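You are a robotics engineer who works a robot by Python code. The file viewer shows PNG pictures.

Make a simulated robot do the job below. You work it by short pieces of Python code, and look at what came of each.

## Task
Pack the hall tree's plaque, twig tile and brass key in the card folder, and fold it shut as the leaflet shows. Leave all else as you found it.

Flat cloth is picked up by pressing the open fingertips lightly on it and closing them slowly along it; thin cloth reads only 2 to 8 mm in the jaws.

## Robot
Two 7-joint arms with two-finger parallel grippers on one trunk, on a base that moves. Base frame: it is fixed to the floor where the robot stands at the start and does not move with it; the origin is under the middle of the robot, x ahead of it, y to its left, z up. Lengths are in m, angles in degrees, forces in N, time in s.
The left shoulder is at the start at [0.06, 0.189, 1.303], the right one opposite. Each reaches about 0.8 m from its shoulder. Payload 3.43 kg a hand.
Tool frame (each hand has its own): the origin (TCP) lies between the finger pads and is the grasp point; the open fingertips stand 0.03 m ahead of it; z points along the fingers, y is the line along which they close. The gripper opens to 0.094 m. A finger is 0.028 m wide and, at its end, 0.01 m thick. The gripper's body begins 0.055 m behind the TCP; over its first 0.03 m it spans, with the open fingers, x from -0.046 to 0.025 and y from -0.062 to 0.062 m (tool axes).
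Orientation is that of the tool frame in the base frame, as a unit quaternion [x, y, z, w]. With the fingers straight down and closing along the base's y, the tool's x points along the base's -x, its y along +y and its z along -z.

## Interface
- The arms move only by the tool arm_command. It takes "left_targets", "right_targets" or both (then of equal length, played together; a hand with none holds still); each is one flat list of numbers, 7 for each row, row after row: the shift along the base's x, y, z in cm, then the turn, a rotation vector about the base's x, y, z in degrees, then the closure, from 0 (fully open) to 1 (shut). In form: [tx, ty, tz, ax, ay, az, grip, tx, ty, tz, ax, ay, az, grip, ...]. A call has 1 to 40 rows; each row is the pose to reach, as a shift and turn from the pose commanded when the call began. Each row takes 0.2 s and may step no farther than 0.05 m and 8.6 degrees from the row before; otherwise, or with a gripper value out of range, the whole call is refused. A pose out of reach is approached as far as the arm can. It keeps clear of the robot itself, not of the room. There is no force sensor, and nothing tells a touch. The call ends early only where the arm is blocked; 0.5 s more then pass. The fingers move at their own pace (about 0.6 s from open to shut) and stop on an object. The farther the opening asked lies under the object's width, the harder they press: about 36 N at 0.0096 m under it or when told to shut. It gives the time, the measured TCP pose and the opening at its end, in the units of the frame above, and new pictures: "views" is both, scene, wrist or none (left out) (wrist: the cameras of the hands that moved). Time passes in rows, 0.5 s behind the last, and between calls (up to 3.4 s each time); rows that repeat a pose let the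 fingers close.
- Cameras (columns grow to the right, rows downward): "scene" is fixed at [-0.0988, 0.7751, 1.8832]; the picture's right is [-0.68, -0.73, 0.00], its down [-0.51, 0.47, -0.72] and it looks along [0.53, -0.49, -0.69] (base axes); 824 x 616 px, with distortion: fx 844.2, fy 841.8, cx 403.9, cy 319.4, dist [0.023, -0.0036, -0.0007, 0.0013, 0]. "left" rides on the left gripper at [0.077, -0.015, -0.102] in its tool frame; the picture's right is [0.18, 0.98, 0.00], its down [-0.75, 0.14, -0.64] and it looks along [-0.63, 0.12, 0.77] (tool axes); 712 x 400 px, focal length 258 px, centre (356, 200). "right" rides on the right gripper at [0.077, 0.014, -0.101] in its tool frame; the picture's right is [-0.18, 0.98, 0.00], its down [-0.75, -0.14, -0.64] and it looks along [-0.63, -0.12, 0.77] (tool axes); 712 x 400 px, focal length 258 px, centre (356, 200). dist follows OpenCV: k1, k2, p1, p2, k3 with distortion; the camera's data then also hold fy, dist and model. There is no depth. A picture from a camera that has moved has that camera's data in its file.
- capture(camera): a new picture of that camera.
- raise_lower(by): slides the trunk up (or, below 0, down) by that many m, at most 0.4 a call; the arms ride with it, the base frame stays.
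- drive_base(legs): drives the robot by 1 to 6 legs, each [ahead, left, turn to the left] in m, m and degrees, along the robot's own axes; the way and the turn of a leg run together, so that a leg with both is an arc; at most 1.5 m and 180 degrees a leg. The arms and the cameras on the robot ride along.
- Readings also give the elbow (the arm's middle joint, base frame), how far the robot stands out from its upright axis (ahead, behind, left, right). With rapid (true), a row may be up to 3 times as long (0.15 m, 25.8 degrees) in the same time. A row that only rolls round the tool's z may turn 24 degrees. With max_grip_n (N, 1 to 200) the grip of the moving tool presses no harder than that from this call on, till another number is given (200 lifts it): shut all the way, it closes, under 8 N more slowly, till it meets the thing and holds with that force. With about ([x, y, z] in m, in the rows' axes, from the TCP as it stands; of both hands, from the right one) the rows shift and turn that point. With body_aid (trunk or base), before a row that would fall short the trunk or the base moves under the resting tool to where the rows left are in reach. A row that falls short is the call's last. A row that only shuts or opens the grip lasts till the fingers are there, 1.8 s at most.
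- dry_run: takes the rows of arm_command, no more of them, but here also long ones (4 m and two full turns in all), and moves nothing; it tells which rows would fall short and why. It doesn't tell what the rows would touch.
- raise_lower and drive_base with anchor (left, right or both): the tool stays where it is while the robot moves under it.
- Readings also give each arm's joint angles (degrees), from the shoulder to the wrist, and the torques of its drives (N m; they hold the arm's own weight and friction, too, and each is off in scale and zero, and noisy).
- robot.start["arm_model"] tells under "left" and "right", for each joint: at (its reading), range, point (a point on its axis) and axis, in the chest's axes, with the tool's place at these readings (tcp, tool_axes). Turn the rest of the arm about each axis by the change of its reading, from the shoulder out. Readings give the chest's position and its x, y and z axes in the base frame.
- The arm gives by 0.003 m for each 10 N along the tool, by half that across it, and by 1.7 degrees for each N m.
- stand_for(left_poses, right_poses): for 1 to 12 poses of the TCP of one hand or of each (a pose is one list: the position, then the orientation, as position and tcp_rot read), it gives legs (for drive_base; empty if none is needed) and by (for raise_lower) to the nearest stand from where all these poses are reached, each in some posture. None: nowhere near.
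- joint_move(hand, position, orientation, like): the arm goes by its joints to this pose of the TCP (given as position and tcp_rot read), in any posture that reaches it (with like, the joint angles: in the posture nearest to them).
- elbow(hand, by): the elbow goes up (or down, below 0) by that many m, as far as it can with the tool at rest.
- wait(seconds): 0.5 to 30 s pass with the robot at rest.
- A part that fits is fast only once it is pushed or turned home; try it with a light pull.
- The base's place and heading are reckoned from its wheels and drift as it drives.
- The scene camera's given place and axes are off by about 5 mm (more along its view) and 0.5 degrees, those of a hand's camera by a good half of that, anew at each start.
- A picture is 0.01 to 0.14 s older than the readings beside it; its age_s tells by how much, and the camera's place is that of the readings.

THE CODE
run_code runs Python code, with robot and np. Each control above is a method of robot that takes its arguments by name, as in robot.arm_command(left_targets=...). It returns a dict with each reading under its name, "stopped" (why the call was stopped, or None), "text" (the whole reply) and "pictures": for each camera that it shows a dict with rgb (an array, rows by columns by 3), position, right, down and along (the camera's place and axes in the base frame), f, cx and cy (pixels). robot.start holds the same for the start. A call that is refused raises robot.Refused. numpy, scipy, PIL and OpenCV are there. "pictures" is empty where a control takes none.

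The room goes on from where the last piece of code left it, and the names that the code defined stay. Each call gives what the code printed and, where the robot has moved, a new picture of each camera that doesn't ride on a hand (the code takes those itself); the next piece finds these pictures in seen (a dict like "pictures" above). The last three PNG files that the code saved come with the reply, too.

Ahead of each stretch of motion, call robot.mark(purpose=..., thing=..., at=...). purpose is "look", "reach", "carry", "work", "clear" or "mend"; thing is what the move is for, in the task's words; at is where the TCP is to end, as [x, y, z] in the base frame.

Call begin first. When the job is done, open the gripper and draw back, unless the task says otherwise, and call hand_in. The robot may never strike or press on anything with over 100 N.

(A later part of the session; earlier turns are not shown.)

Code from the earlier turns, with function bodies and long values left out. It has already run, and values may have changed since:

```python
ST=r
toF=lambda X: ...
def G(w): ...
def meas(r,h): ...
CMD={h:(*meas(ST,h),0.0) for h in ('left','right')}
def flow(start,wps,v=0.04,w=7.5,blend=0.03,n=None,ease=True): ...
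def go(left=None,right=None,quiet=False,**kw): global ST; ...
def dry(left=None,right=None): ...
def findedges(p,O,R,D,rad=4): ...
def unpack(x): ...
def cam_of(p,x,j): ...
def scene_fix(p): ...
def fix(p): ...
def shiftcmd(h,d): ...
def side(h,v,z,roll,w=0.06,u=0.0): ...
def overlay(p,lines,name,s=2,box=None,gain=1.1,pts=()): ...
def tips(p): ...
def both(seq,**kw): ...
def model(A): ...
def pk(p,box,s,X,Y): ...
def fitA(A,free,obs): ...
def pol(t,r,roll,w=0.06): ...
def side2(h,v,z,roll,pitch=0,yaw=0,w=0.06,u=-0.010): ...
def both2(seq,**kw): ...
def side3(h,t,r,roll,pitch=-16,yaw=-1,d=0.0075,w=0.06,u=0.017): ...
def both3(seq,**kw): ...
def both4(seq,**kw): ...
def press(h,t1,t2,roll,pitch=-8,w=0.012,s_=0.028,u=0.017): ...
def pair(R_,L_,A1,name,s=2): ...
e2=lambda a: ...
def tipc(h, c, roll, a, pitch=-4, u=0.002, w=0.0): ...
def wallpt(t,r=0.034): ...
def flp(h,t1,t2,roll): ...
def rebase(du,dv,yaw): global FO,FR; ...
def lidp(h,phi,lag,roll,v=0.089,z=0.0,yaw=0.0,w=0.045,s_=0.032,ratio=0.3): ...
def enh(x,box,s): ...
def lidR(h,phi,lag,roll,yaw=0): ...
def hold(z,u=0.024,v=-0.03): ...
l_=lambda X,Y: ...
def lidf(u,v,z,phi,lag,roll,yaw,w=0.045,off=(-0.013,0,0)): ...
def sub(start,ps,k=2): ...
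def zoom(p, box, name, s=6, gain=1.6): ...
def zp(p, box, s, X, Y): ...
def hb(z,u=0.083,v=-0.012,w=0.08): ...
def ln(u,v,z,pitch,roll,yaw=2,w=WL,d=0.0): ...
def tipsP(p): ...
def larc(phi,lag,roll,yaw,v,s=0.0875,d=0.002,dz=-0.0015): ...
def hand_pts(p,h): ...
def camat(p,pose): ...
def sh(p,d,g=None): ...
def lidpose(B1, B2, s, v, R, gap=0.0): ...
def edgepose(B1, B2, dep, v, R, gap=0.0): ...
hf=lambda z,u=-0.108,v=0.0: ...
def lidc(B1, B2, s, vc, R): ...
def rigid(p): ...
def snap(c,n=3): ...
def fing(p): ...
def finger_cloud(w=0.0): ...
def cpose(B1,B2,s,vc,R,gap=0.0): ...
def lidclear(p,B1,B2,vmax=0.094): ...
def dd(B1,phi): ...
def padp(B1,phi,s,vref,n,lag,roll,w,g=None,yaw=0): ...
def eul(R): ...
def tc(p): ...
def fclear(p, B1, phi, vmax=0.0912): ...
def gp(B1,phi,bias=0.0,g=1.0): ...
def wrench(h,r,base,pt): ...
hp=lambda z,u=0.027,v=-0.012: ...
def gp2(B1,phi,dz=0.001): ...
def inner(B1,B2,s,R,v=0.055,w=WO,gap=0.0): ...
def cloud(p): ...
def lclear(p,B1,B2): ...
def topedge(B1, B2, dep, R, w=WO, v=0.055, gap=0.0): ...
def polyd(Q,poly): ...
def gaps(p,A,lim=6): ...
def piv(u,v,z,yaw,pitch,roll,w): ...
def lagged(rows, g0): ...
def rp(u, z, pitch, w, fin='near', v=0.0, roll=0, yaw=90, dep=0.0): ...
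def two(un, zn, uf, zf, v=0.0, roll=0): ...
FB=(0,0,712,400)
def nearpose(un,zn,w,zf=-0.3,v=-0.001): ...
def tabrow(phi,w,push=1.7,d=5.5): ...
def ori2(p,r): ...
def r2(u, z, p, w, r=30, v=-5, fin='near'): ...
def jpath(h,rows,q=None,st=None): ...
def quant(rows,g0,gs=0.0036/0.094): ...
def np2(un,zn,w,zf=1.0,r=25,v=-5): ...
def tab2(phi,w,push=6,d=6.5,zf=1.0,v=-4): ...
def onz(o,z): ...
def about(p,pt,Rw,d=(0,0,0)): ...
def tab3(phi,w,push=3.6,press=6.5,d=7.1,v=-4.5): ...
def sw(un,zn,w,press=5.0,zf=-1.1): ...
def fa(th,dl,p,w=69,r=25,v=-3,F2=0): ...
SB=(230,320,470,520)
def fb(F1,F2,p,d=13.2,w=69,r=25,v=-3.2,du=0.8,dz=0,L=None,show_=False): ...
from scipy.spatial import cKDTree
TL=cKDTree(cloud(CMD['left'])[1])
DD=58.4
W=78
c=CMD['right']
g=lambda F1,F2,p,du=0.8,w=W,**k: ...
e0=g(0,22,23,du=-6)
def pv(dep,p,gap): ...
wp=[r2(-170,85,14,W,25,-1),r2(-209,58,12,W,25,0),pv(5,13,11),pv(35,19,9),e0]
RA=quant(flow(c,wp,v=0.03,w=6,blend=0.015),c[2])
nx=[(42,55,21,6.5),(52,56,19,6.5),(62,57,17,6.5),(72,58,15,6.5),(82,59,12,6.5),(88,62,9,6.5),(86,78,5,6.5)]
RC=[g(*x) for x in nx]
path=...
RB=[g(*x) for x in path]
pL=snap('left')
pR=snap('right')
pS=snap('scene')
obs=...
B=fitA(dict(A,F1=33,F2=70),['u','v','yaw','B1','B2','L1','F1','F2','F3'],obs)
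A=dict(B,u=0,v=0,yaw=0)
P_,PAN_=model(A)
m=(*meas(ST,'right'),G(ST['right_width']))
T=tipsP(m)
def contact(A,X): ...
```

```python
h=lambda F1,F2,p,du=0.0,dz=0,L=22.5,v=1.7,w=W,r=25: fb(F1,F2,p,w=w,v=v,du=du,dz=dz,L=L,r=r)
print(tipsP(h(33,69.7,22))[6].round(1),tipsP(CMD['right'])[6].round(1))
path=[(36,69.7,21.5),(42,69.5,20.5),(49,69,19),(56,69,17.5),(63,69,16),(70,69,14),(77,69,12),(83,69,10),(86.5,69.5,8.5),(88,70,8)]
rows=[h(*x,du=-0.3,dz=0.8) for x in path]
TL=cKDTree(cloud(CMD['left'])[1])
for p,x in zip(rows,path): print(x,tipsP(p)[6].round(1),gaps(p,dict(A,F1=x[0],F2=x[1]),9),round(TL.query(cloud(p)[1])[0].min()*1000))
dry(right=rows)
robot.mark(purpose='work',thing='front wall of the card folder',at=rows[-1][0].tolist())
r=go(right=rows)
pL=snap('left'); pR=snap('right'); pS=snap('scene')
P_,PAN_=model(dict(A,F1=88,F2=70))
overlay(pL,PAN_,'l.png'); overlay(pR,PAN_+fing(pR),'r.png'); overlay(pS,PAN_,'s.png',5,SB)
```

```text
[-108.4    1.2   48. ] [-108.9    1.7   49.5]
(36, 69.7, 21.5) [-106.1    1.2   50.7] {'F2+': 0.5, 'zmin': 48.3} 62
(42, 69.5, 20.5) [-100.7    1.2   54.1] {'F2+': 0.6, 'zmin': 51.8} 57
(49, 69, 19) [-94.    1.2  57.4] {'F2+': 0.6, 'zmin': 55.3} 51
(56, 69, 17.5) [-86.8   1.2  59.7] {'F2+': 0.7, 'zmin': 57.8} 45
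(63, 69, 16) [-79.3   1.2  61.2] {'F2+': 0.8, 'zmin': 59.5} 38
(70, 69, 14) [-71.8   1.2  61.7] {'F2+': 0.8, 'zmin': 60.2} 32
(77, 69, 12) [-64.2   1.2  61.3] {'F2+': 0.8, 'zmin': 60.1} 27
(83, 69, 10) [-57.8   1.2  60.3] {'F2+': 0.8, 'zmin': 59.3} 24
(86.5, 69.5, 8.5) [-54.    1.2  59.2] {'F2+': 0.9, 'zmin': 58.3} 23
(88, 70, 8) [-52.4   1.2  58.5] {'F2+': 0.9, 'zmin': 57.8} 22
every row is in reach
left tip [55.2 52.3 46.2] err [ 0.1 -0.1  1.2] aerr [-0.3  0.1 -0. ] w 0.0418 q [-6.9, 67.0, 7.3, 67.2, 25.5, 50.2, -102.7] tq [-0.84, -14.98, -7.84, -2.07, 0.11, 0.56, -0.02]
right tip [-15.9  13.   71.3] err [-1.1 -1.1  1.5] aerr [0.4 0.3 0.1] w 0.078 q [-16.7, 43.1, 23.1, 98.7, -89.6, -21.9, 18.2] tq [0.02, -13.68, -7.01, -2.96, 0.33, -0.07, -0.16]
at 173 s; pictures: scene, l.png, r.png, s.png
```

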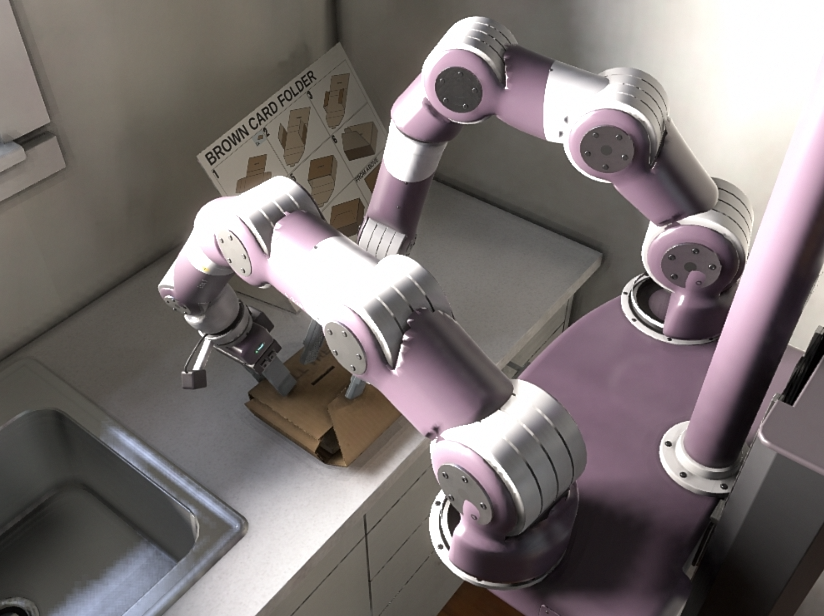

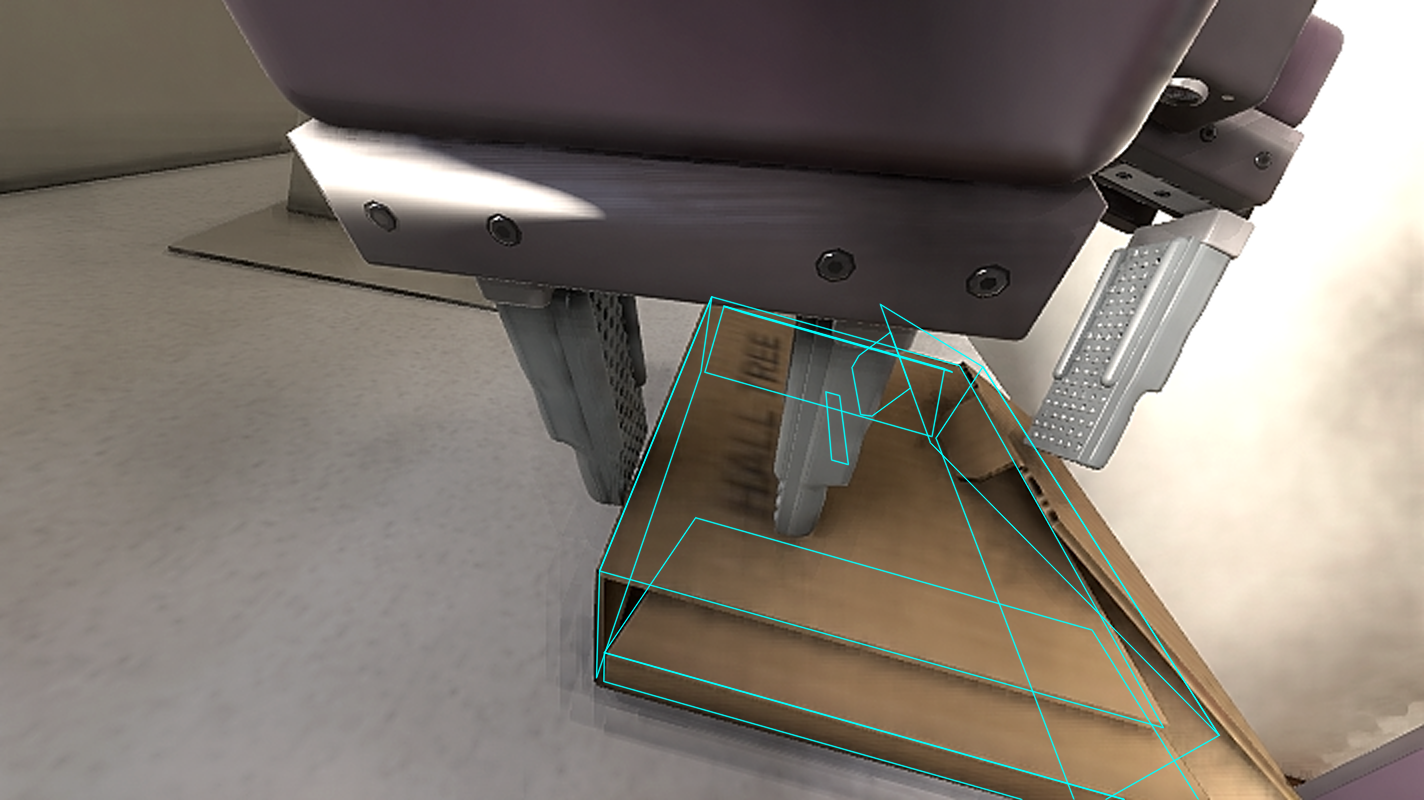

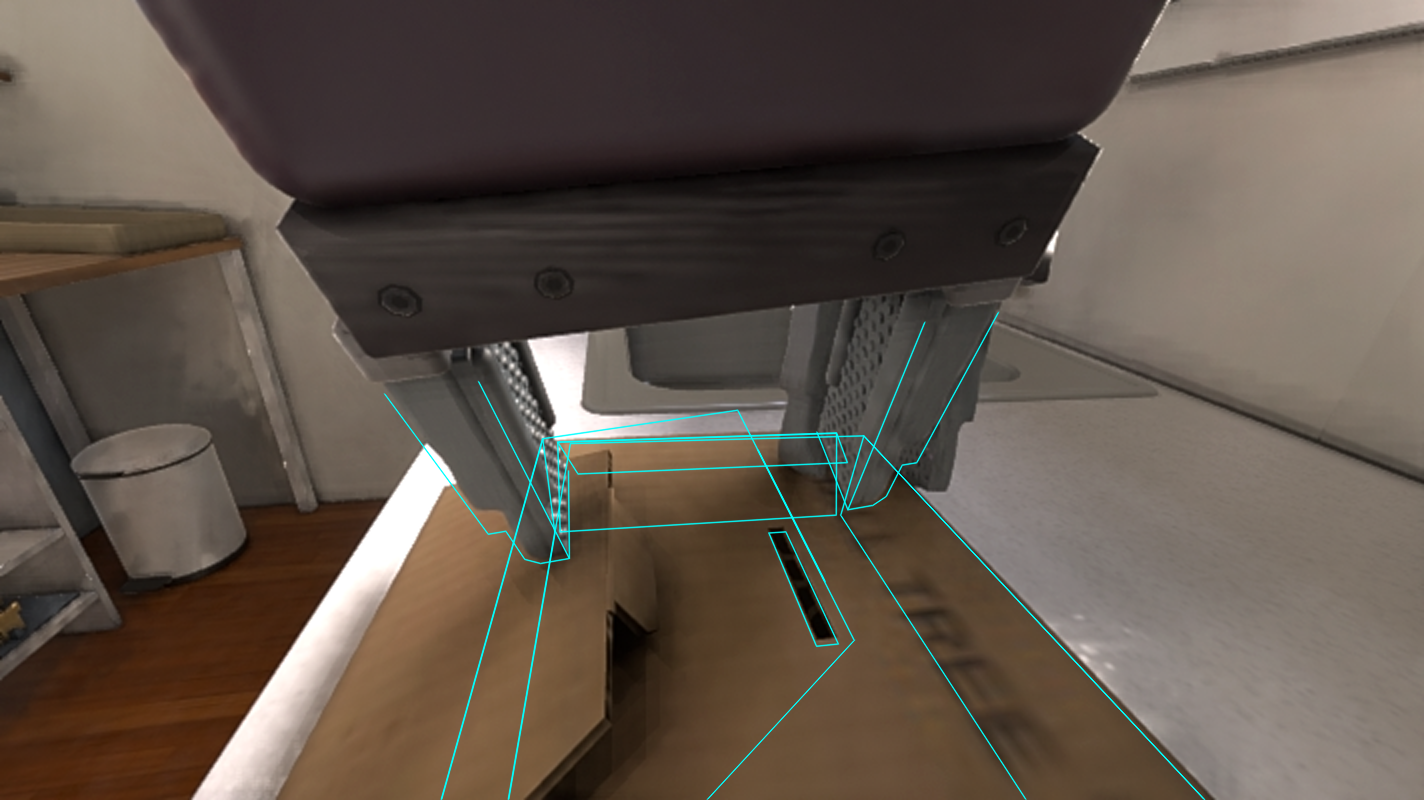

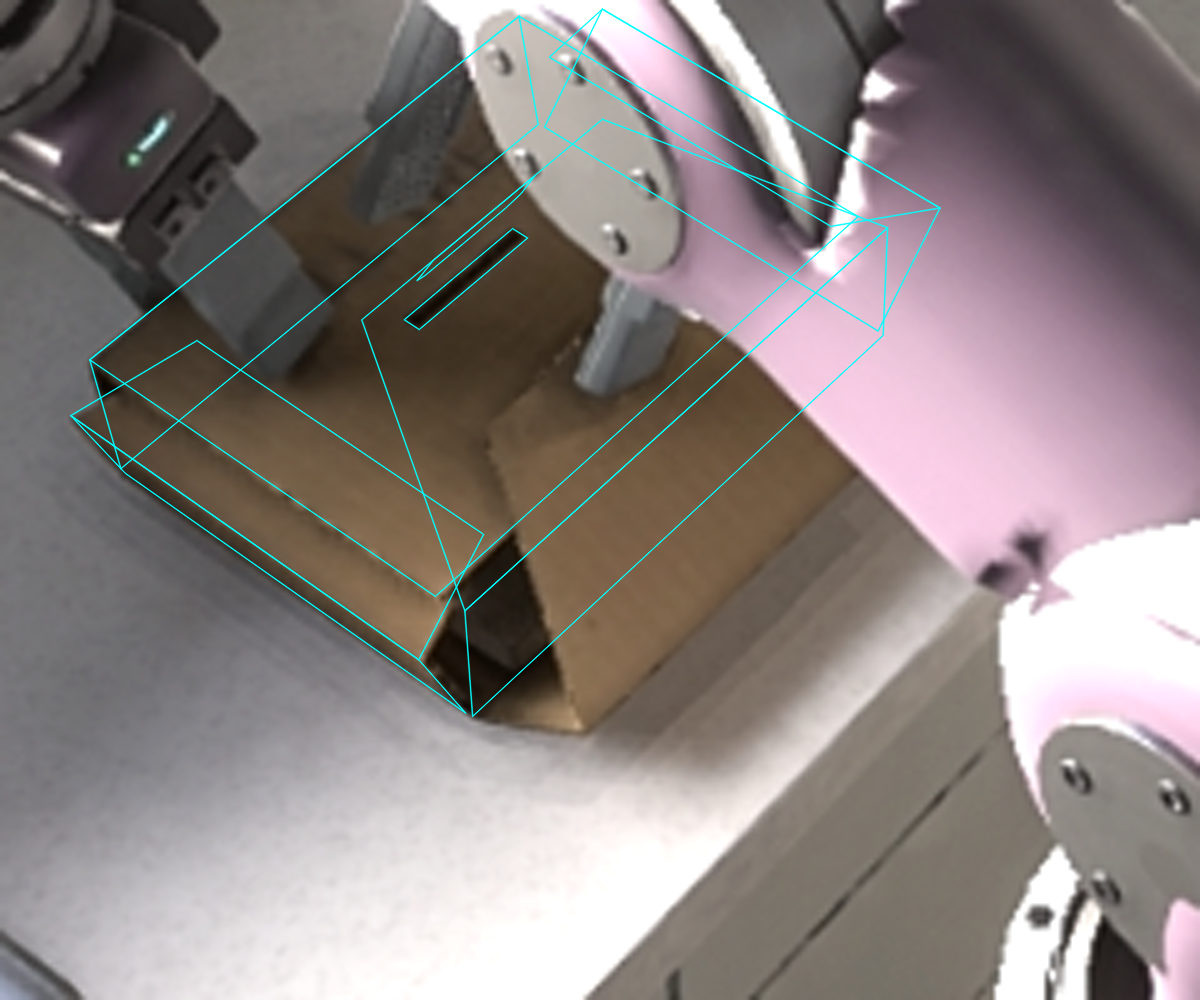

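```python
obs=[('F1l',pk(pS,SB,5,584,733)),('F2l',pk(pS,SB,5,486,430)),('L1b',pk(pS,SB,5,73,416)),('B1l',pk(pS,SB,5,90,358)),('L1f',pk(pS,SB,5,420,659)),
('F2r',pk(pR,FB,2,608,722)),('F2l',pk(pR,FB,2,610,452)),('T0r',pk(pR,FB,2,612,608)),
('B0l',pk(pL,FB,2,597,682)),('B1l',pk(pL,FB,2,600,572)),('L1b',pk(pL,FB,2,606,654)),('F2l',pk(pL,FB,2,1053,522)),('F2r',pk(pL,FB,2,962,364)),('T2l',pk(pL,FB,2,959,479)),('B2l',pk(pL,FB,2,1163,726))]
B=fitA(dict(A,F1=30,F2=120),['u','v','yaw','B1','B2','L1','F1','F2','F3'],obs)
P_,PAN_=model(B); print({k:(P_[k]*1000).round(1) for k in['T2l','T0l','F1l','B2l','S0l','S1l']})
m=(*meas(ST,'right'),G(ST['right_width'])); T=tipsP(m); print(T.round(1)[4:]); print('L,off',contact(B,T[6]))
overlay(pL,PAN_,'l.png'); overlay(pR,PAN_+fing(pR),'r.png')
```

```text
{'u': -0.2, 'v': 0.0, 'yaw': 0.2, 'B1': 83.8, 'B2': 95.7, 'L1': 70.0, 'F1': 32.2, 'F2': 119.6, 'F3': 82.4} res [-0.5  1.  -0.9  0.2 -0.4  0.1 -0.2  0.5  0.2  0.1 -1.2 -2.4 -1.2  0.3
  0.4  2.1 -0.3  1.5  0.3 -0.  -0.2  0.  -1.9 -2.1  0.6  1.2 -0.6  0.5
 -0.2 -0.3]
{'T2l': array([-31. ,  16.9,  48.1]), 'T0l': array([-42.1,  21.2,  63.5]), 'F1l': array([-113.4,   90.8,   25.4]), 'B2l': array([-61.4,  91. ,  45.9]), 'S0l': array([15.6, 23.3, 45.3]), 'S1l': array([ 9.6, 23.2, 45.3])}
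[[ 23.6   0.4  70.6]
 [ 31.    0.4  71.6]
 [-53.7   0.3  60.2]
 [-61.1   0.3  59.2]]
L,off (np.float64(68.7), np.float64(2.6))
at 173 s; pictures: l.png, r.png
```

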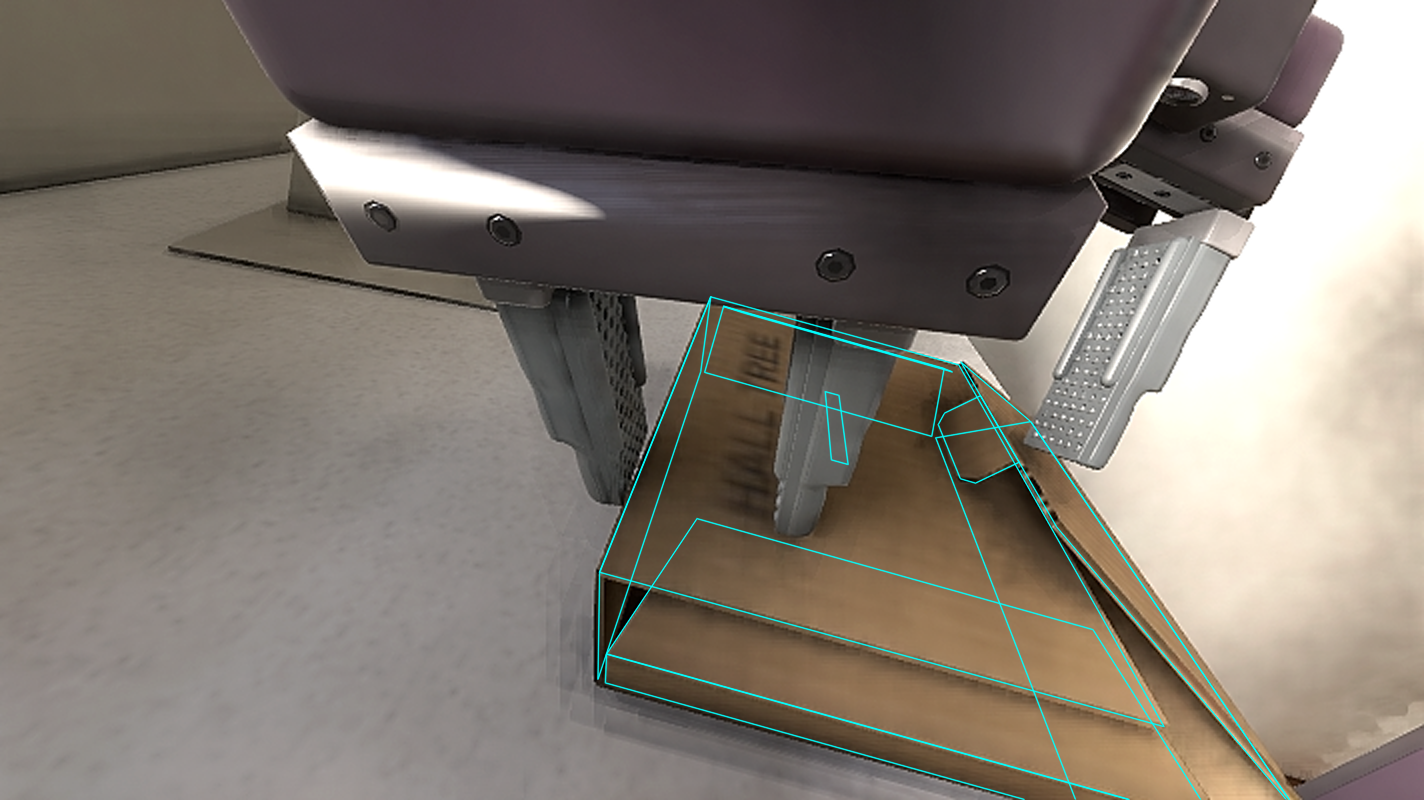

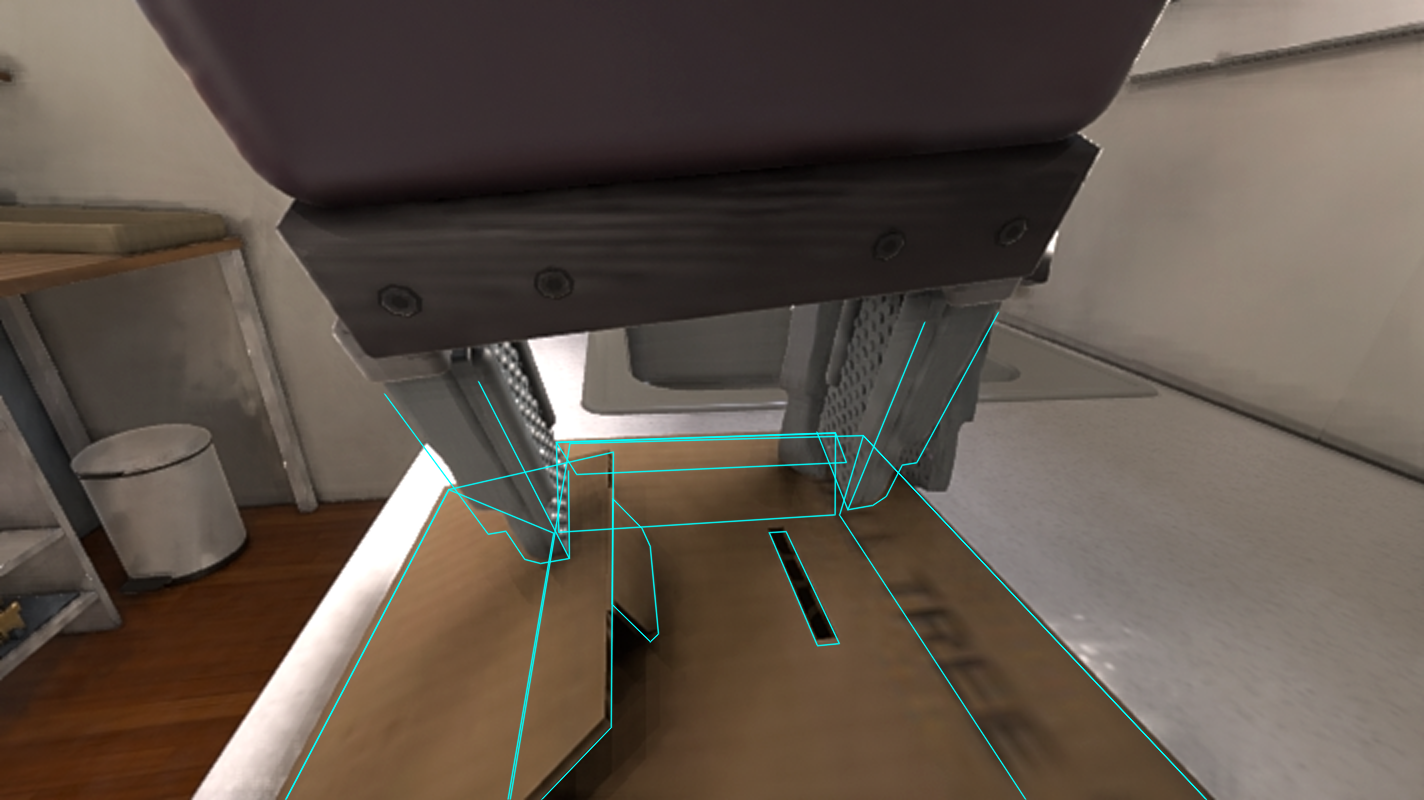

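```python
rebase(B['u'],B['v'],B['yaw']); A=dict(B,u=0,v=0,yaw=0)
c=CMD['right']
def corner(p,fin='near'):
    w=0.094*(1-p[2]); return toF(p[0]+p[1]@np.array([0.0135,w/2*(1 if fin=='near' else -1),0.03]))*1000
X0=corner(c); print(X0,eul(c[1]))
thi=28.2; nrm=np.array([-np.sin(np.radians(thi)),np.cos(np.radians(thi))]); alg=np.array([np.cos(np.radians(thi)),np.sin(np.radians(thi))])
def s1(p,w,back=0):
    X=X0[[0,2]]+nrm*7.0*max(0,np.sin(np.radians(p-thi)))-alg*back; return r2(X[0],X[1],p,w,25,X0[1])
rows=[s1(p,w) for p,w in[(11,72),(16,62),(22,50),(28,38),(33,26),(36,15),(36,7),(35,2.5)]]
for p in rows: print(gaps(p,A,6))
rows=lagged(rows,c[2]); dry(right=rows)
robot.mark(purpose='mend',thing='front flap of the card folder',at=rows[-1][0].tolist())
r=go(right=rows)
pL=snap('left'); pR=snap('right'); pS=snap('scene')
P_,PAN_=model(A)
overlay(pL,PAN_,'l.png'); overlay(pR,PAN_+fing(pR),'r.png'); overlay(pS,PAN_,'s.png',5,SB)
```

```text
[-52.23773251   1.88235518  58.72561723] [93.  7. 25.]
{'F2+': -0.3, 'zmin': 57.4}
{'F2+': -0.3, 'zmin': 56.8}
{'F2+': -0.3, 'zmin': 56.1}
{'F2+': -0.3, 'zmin': 55.4}
{'F2+': -0.3, 'zmin': 55.2}
{'F2+': -0.3, 'F2-': 4.0, 'T-': 4.0, 'zmin': 55.1}
{'F2+': -0.3, 'F2-': 1.6, 'T-': 3.3, 'zmin': 55.1}
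{'F2+': -0.3, 'F2-': 0.8, 'T-': 2.3, 'zmin': 55.2}
every row is in reach
left tip [55.5 52.2 46.2] err [-0.   0.1  1.2] aerr [-0.3  0.1 -0. ] w 0.0417 q [-6.9, 67.2, 7.3, 67.0, 25.4, 50.3, -102.7] tq [-0.8, -15.52, -8.4, -2.28, 0.17, 0.34, 0.01]
right tip [-55.   13.4  64.7] err [-0.1 -1.  -0.2] aerr [0.5 0.  0.1] w 0.0026 q [-25.9, 11.3, 79.3, 84.5, -14.3, -37.7, -56.7] tq [-0.56, -8.54, -6.52, -1.82, 0.28, -0.8, -0.07]
at 175 s; pictures: scene, l.png, r.png, s.png
```

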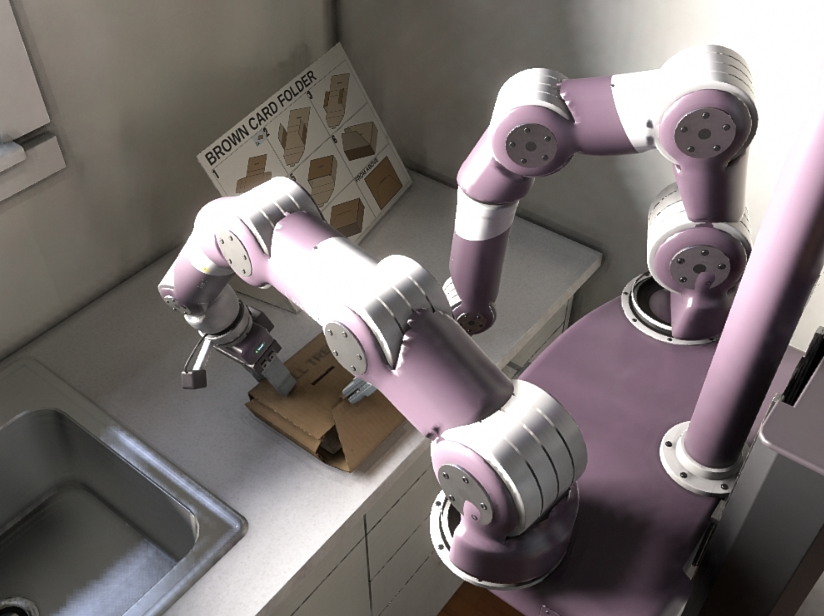

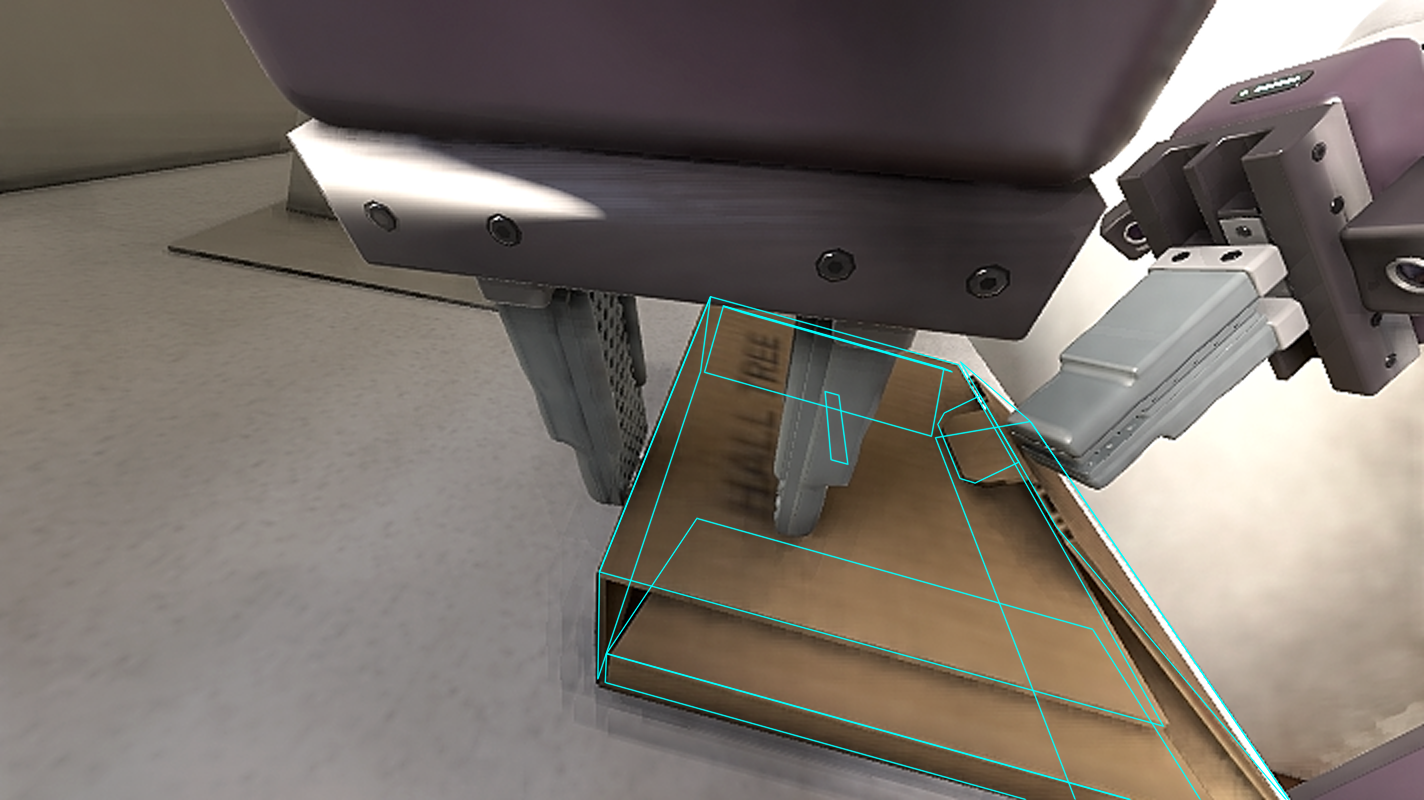

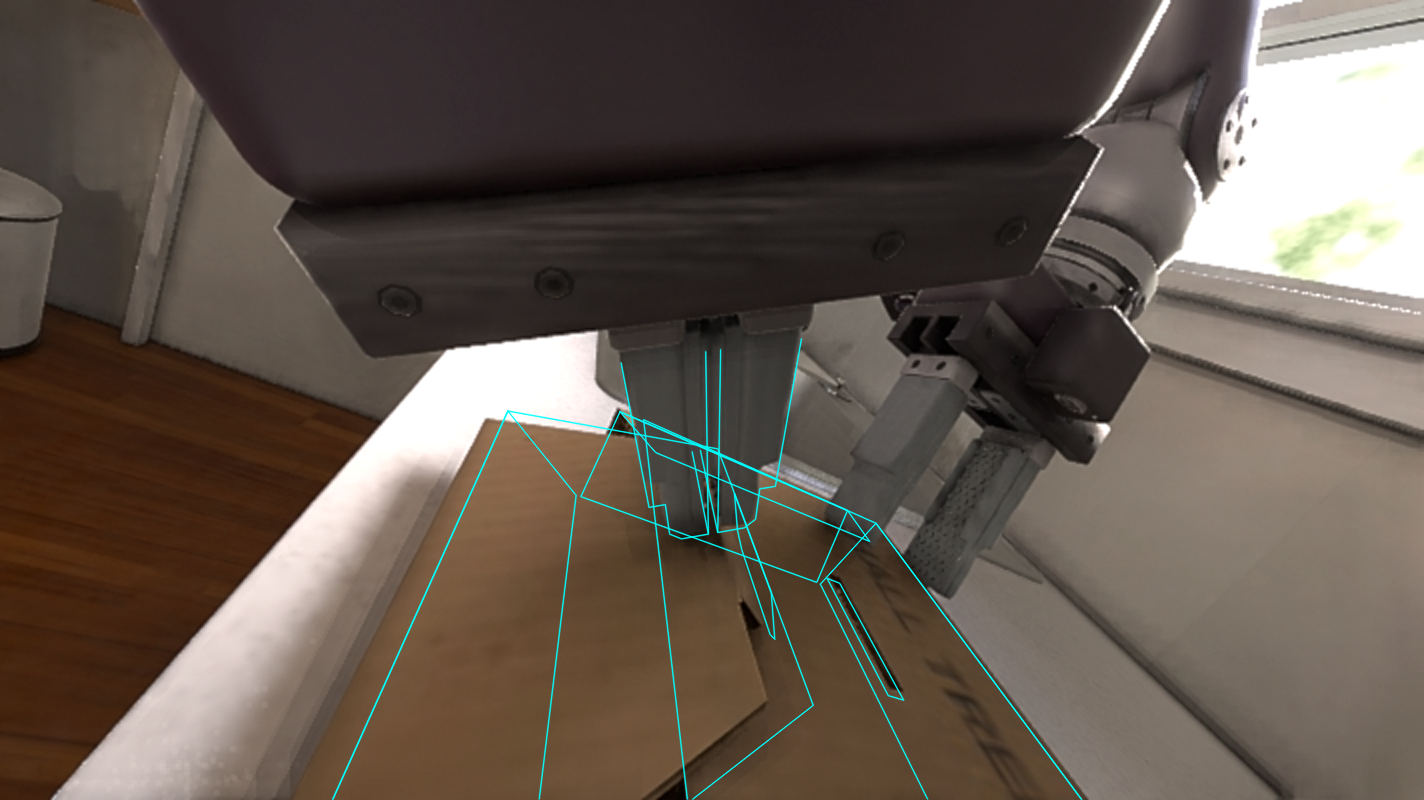

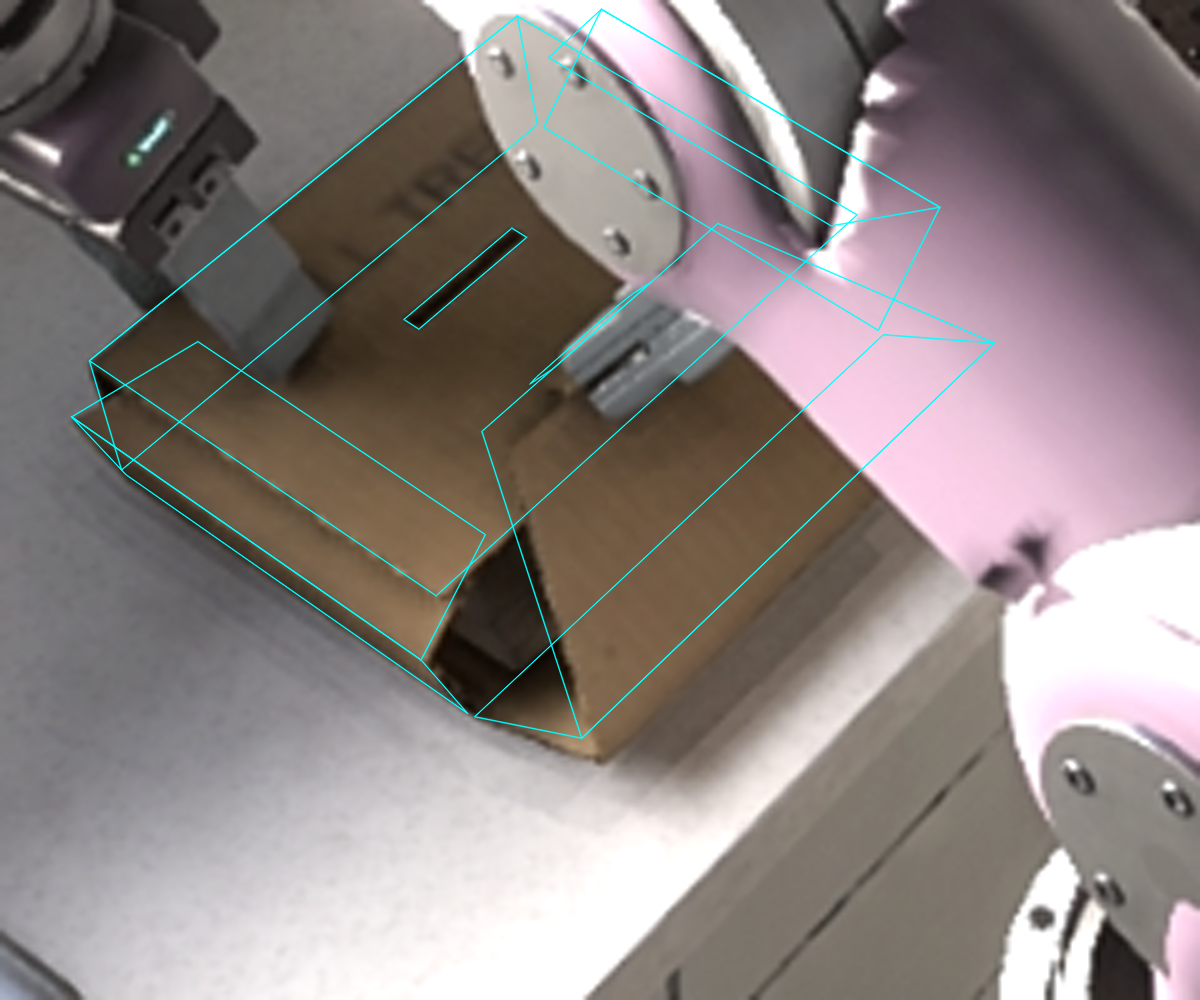

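```python
obs=[('F1l',pk(pS,SB,5,600,759)),('F2l',pk(pS,SB,5,510,450)),('L1b',pk(pS,SB,5,73,416)),('B1l',pk(pS,SB,5,90,358)),('L1f',pk(pS,SB,5,423,659)),
('F2r',pk(pR,FB,2,765,702)),('F1l',pk(pR,FB,2,486,421)),('T0r',pk(pR,FB,2,741,601)),
('B0l',pk(pL,FB,2,597,682)),('B1l',pk(pL,FB,2,600,572)),('L1b',pk(pL,FB,2,606,654)),('F2l',pk(pL,FB,2,1069,536)),('F2r',pk(pL,FB,2,973,376)),('T2l',pk(pL,FB,2,973,483)),('B2l',pk(pL,FB,2,1163,726))]
B=fitA(dict(A,F1=20,F2=124),['u','v','yaw','B1','B2','L1','F1','F2','F3'],obs)
P_,PAN_=model(B); print({k:(P_[k]*1000).round(1) for k in['T2l','T0l','F1l','B2l','S0l','S1l']})
m=(*meas(ST,'right'),G(ST['right_width'])); T=tipsP(m); print(T.round(1)[4:]); print('L,off',[contact(B,t) for t in T[4:]])
overlay(pL,PAN_,'l.png'); zoom(pR,(560,420,920,760),'a.png',6,2.0); zoom(pL,(900,340,1200,600),'b.png',8,1.6)
```

```text
{'u': -0.4, 'v': 0.0, 'yaw': -0.1, 'B1': 83.5, 'B2': 96.0, 'L1': 69.9, 'F1': 21.3, 'F2': 126.5, 'F3': 74.9} res [-1.   1.2 -1.7  0.5 -0.2  0.2 -0.1  0.5 -0.4  0.3 -2.7 -3.4 -1.3 -0.8
  1.9  3.5 -0.8  1.7  0.2  0.2 -0.7  0.  -2.3 -2.9  0.2  1.5  1.1 -0.4
 -0.2 -0.3]
{'T2l': array([-35.3,  17.1,  47.1]), 'T0l': array([-49.3,  21.4,  60. ]), 'F1l': array([-117.4,   91.4,   17. ]), 'B2l': array([-60.9,  91.3,  45.9]), 'S0l': array([15.8, 23.2, 45.2]), 'S1l': array([ 9.8, 23.2, 45.3])}
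[[-50.5   0.7  60.5]
 [-44.4   0.7  64.8]
 [-52.7   0.7  59. ]
 [-58.8   0.8  54.7]]
L,off [(np.float64(79.8), np.float64(1.1)), (np.float64(87.3), np.float64(1.5)), (np.float64(77.3), np.float64(1.0)), (np.float64(69.8), np.float64(0.6))]
at 175 s; pictures: l.png, a.png, b.png
```

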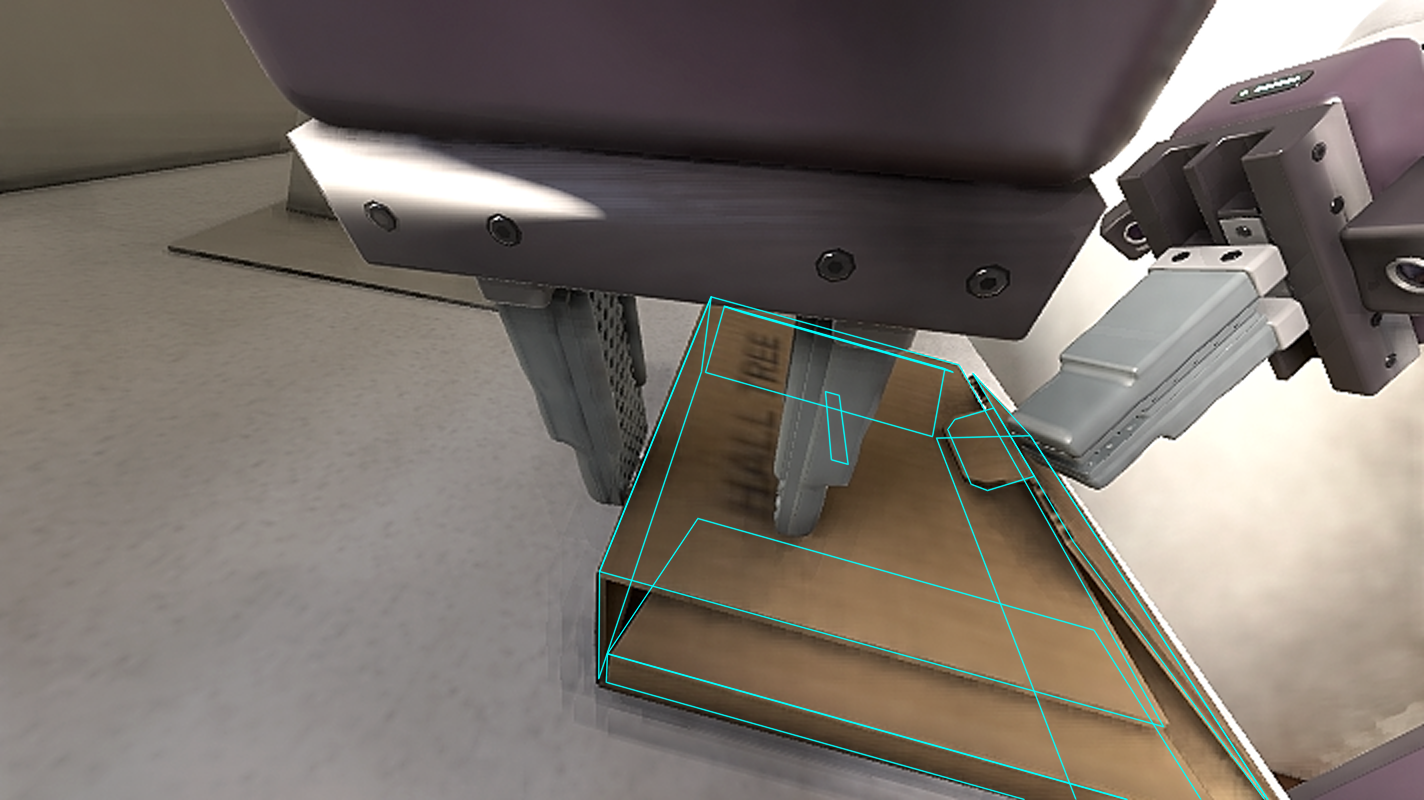

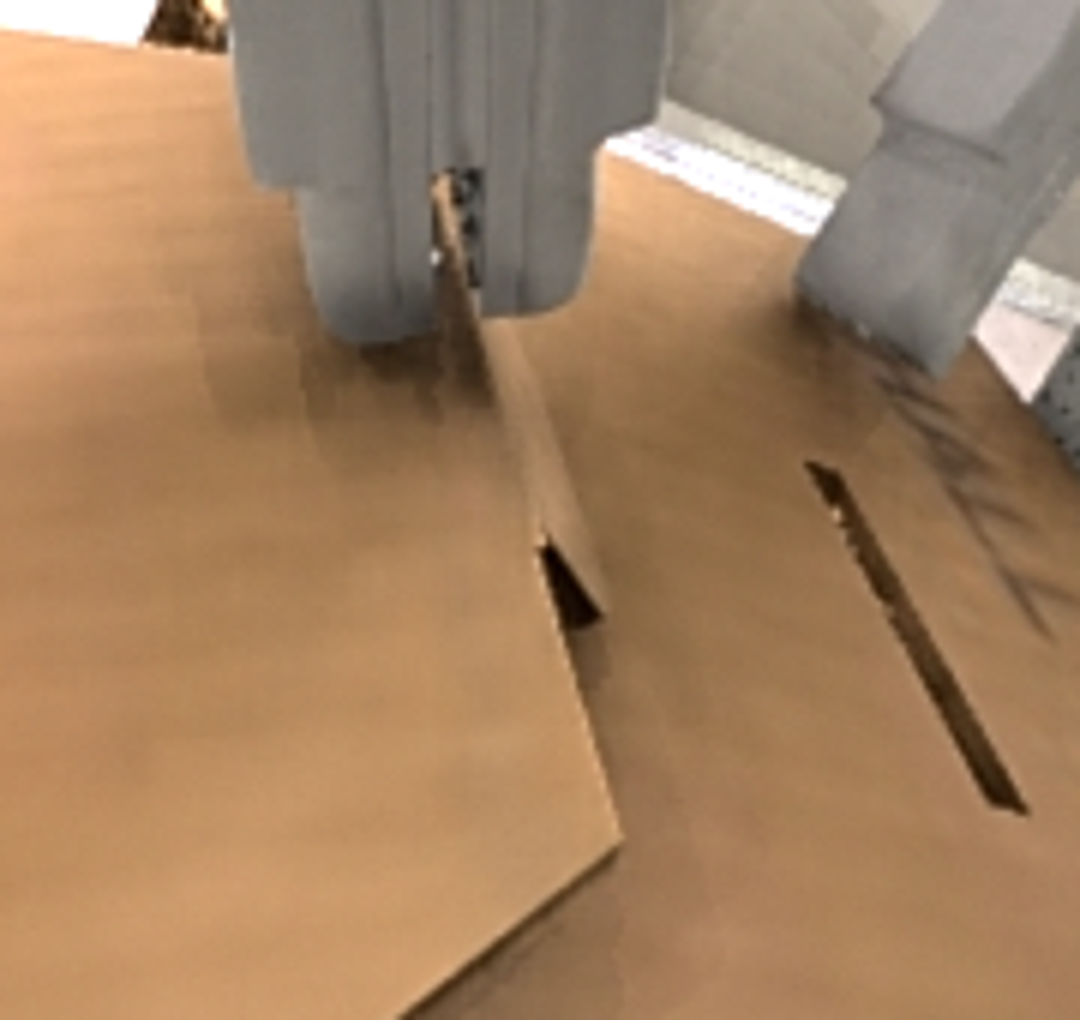

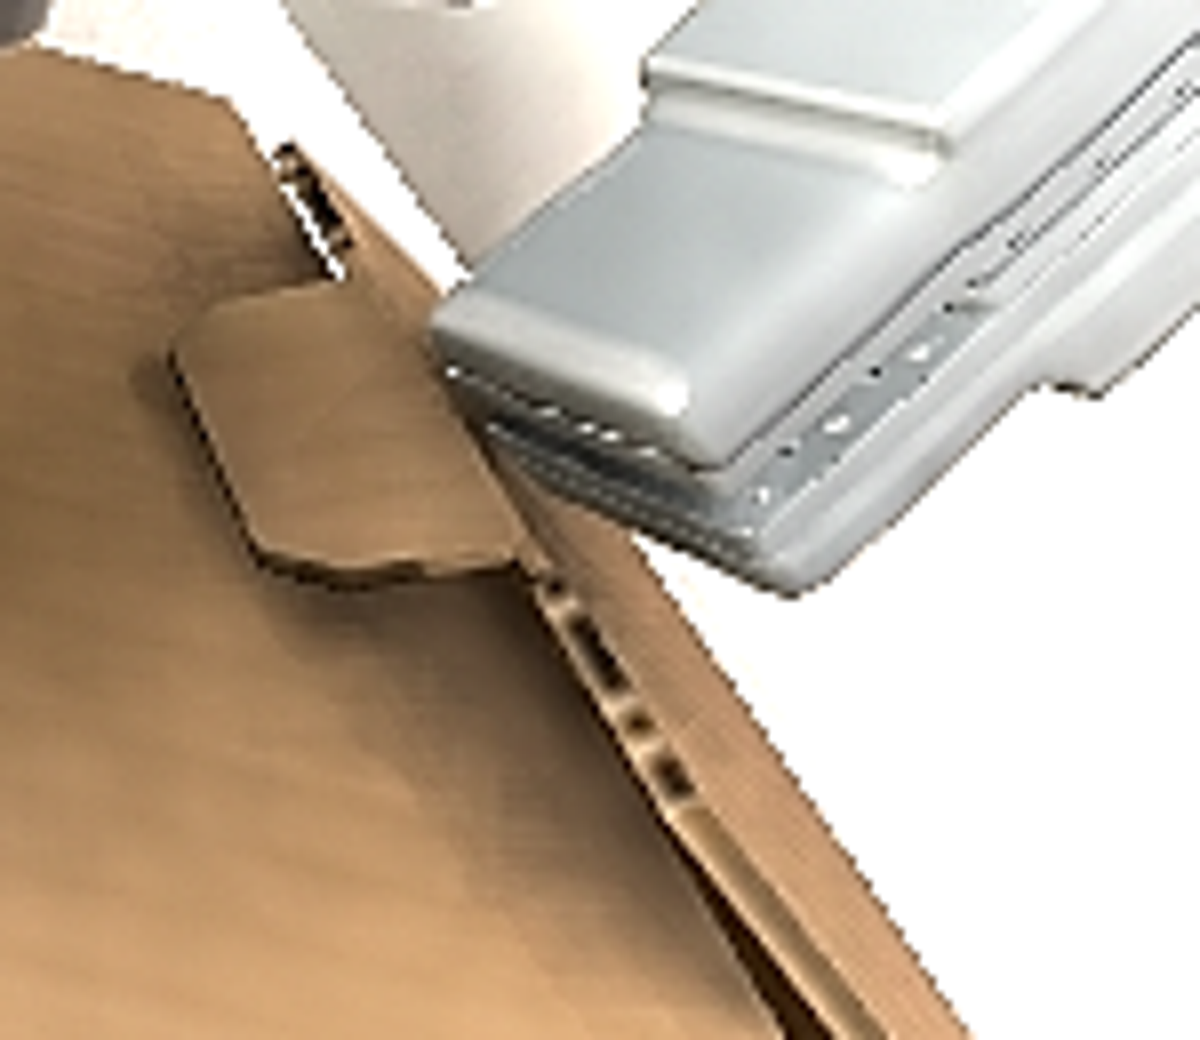

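```python
rebase(B['u'],B['v'],B['yaw']); A=dict(B,u=0,v=0,yaw=0,F3=82)
c=CMD['right']; XF=corner(c,'far'); print(XF)
fr=lambda u,z,p,w,v=XF[1]: r2(u,z,p,w,25,v,'far')
rows=[fr(-54.5,59.5,35,2.5),fr(-62,56,35,2.5),fr(-69,52.3,35,2.5),fr(-73,50.2,35,8),fr(-73,50.2,35,18),fr(-72.7,50.5,35,29),fr(-72.3,50.9,35,40),fr(-71.7,51.4,35,51),fr(-71,52,35,61),fr(-70,52.8,35,66)]
rows=lagged(rows,c[2]); dry(right=rows+[fr(-70,52.8,40,66),fr(-70,52.8,45,66)])
robot.mark(purpose='reach',thing='front wall of the card folder',at=rows[-1][0].tolist())
r=go(right=rows)
pL=snap('left'); pR=snap('right'); pS=snap('scene')
P_,PAN_=model(dict(A,F1=17,F2=124))
overlay(pL,PAN_,'l.png'); overlay(pR,PAN_+fing(pR),'r.png',gain=1.6); overlay(pS,PAN_,'s.png',5,SB)
```

```text
[-50.18472449   1.79476909  60.8900071 ]
every row is in reach
left tip [55.6 51.6 46.5] err [-0.3 -0.6  1.5] aerr [-0.3  0.1 -0. ] w 0.0417 q [-6.8, 67.2, 7.2, 67.0, 25.4, 50.3, -102.6] tq [-0.67, -15.48, -8.31, -2.36, 0.18, 0.39, 0.03]
right tip [-100.9   12.9   38.1] err [-0.6 -1.3 -0.5] aerr [ 0.3 -0.2  0. ] w 0.0658 q [-31.8, 12.8, 85.1, 85.2, -6.3, -45.5, -59.2] tq [-1.09, -7.82, -5.64, -1.27, 0.21, -0.82, -0.08]
at 178 s; pictures: scene, l.png, r.png, s.png
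```

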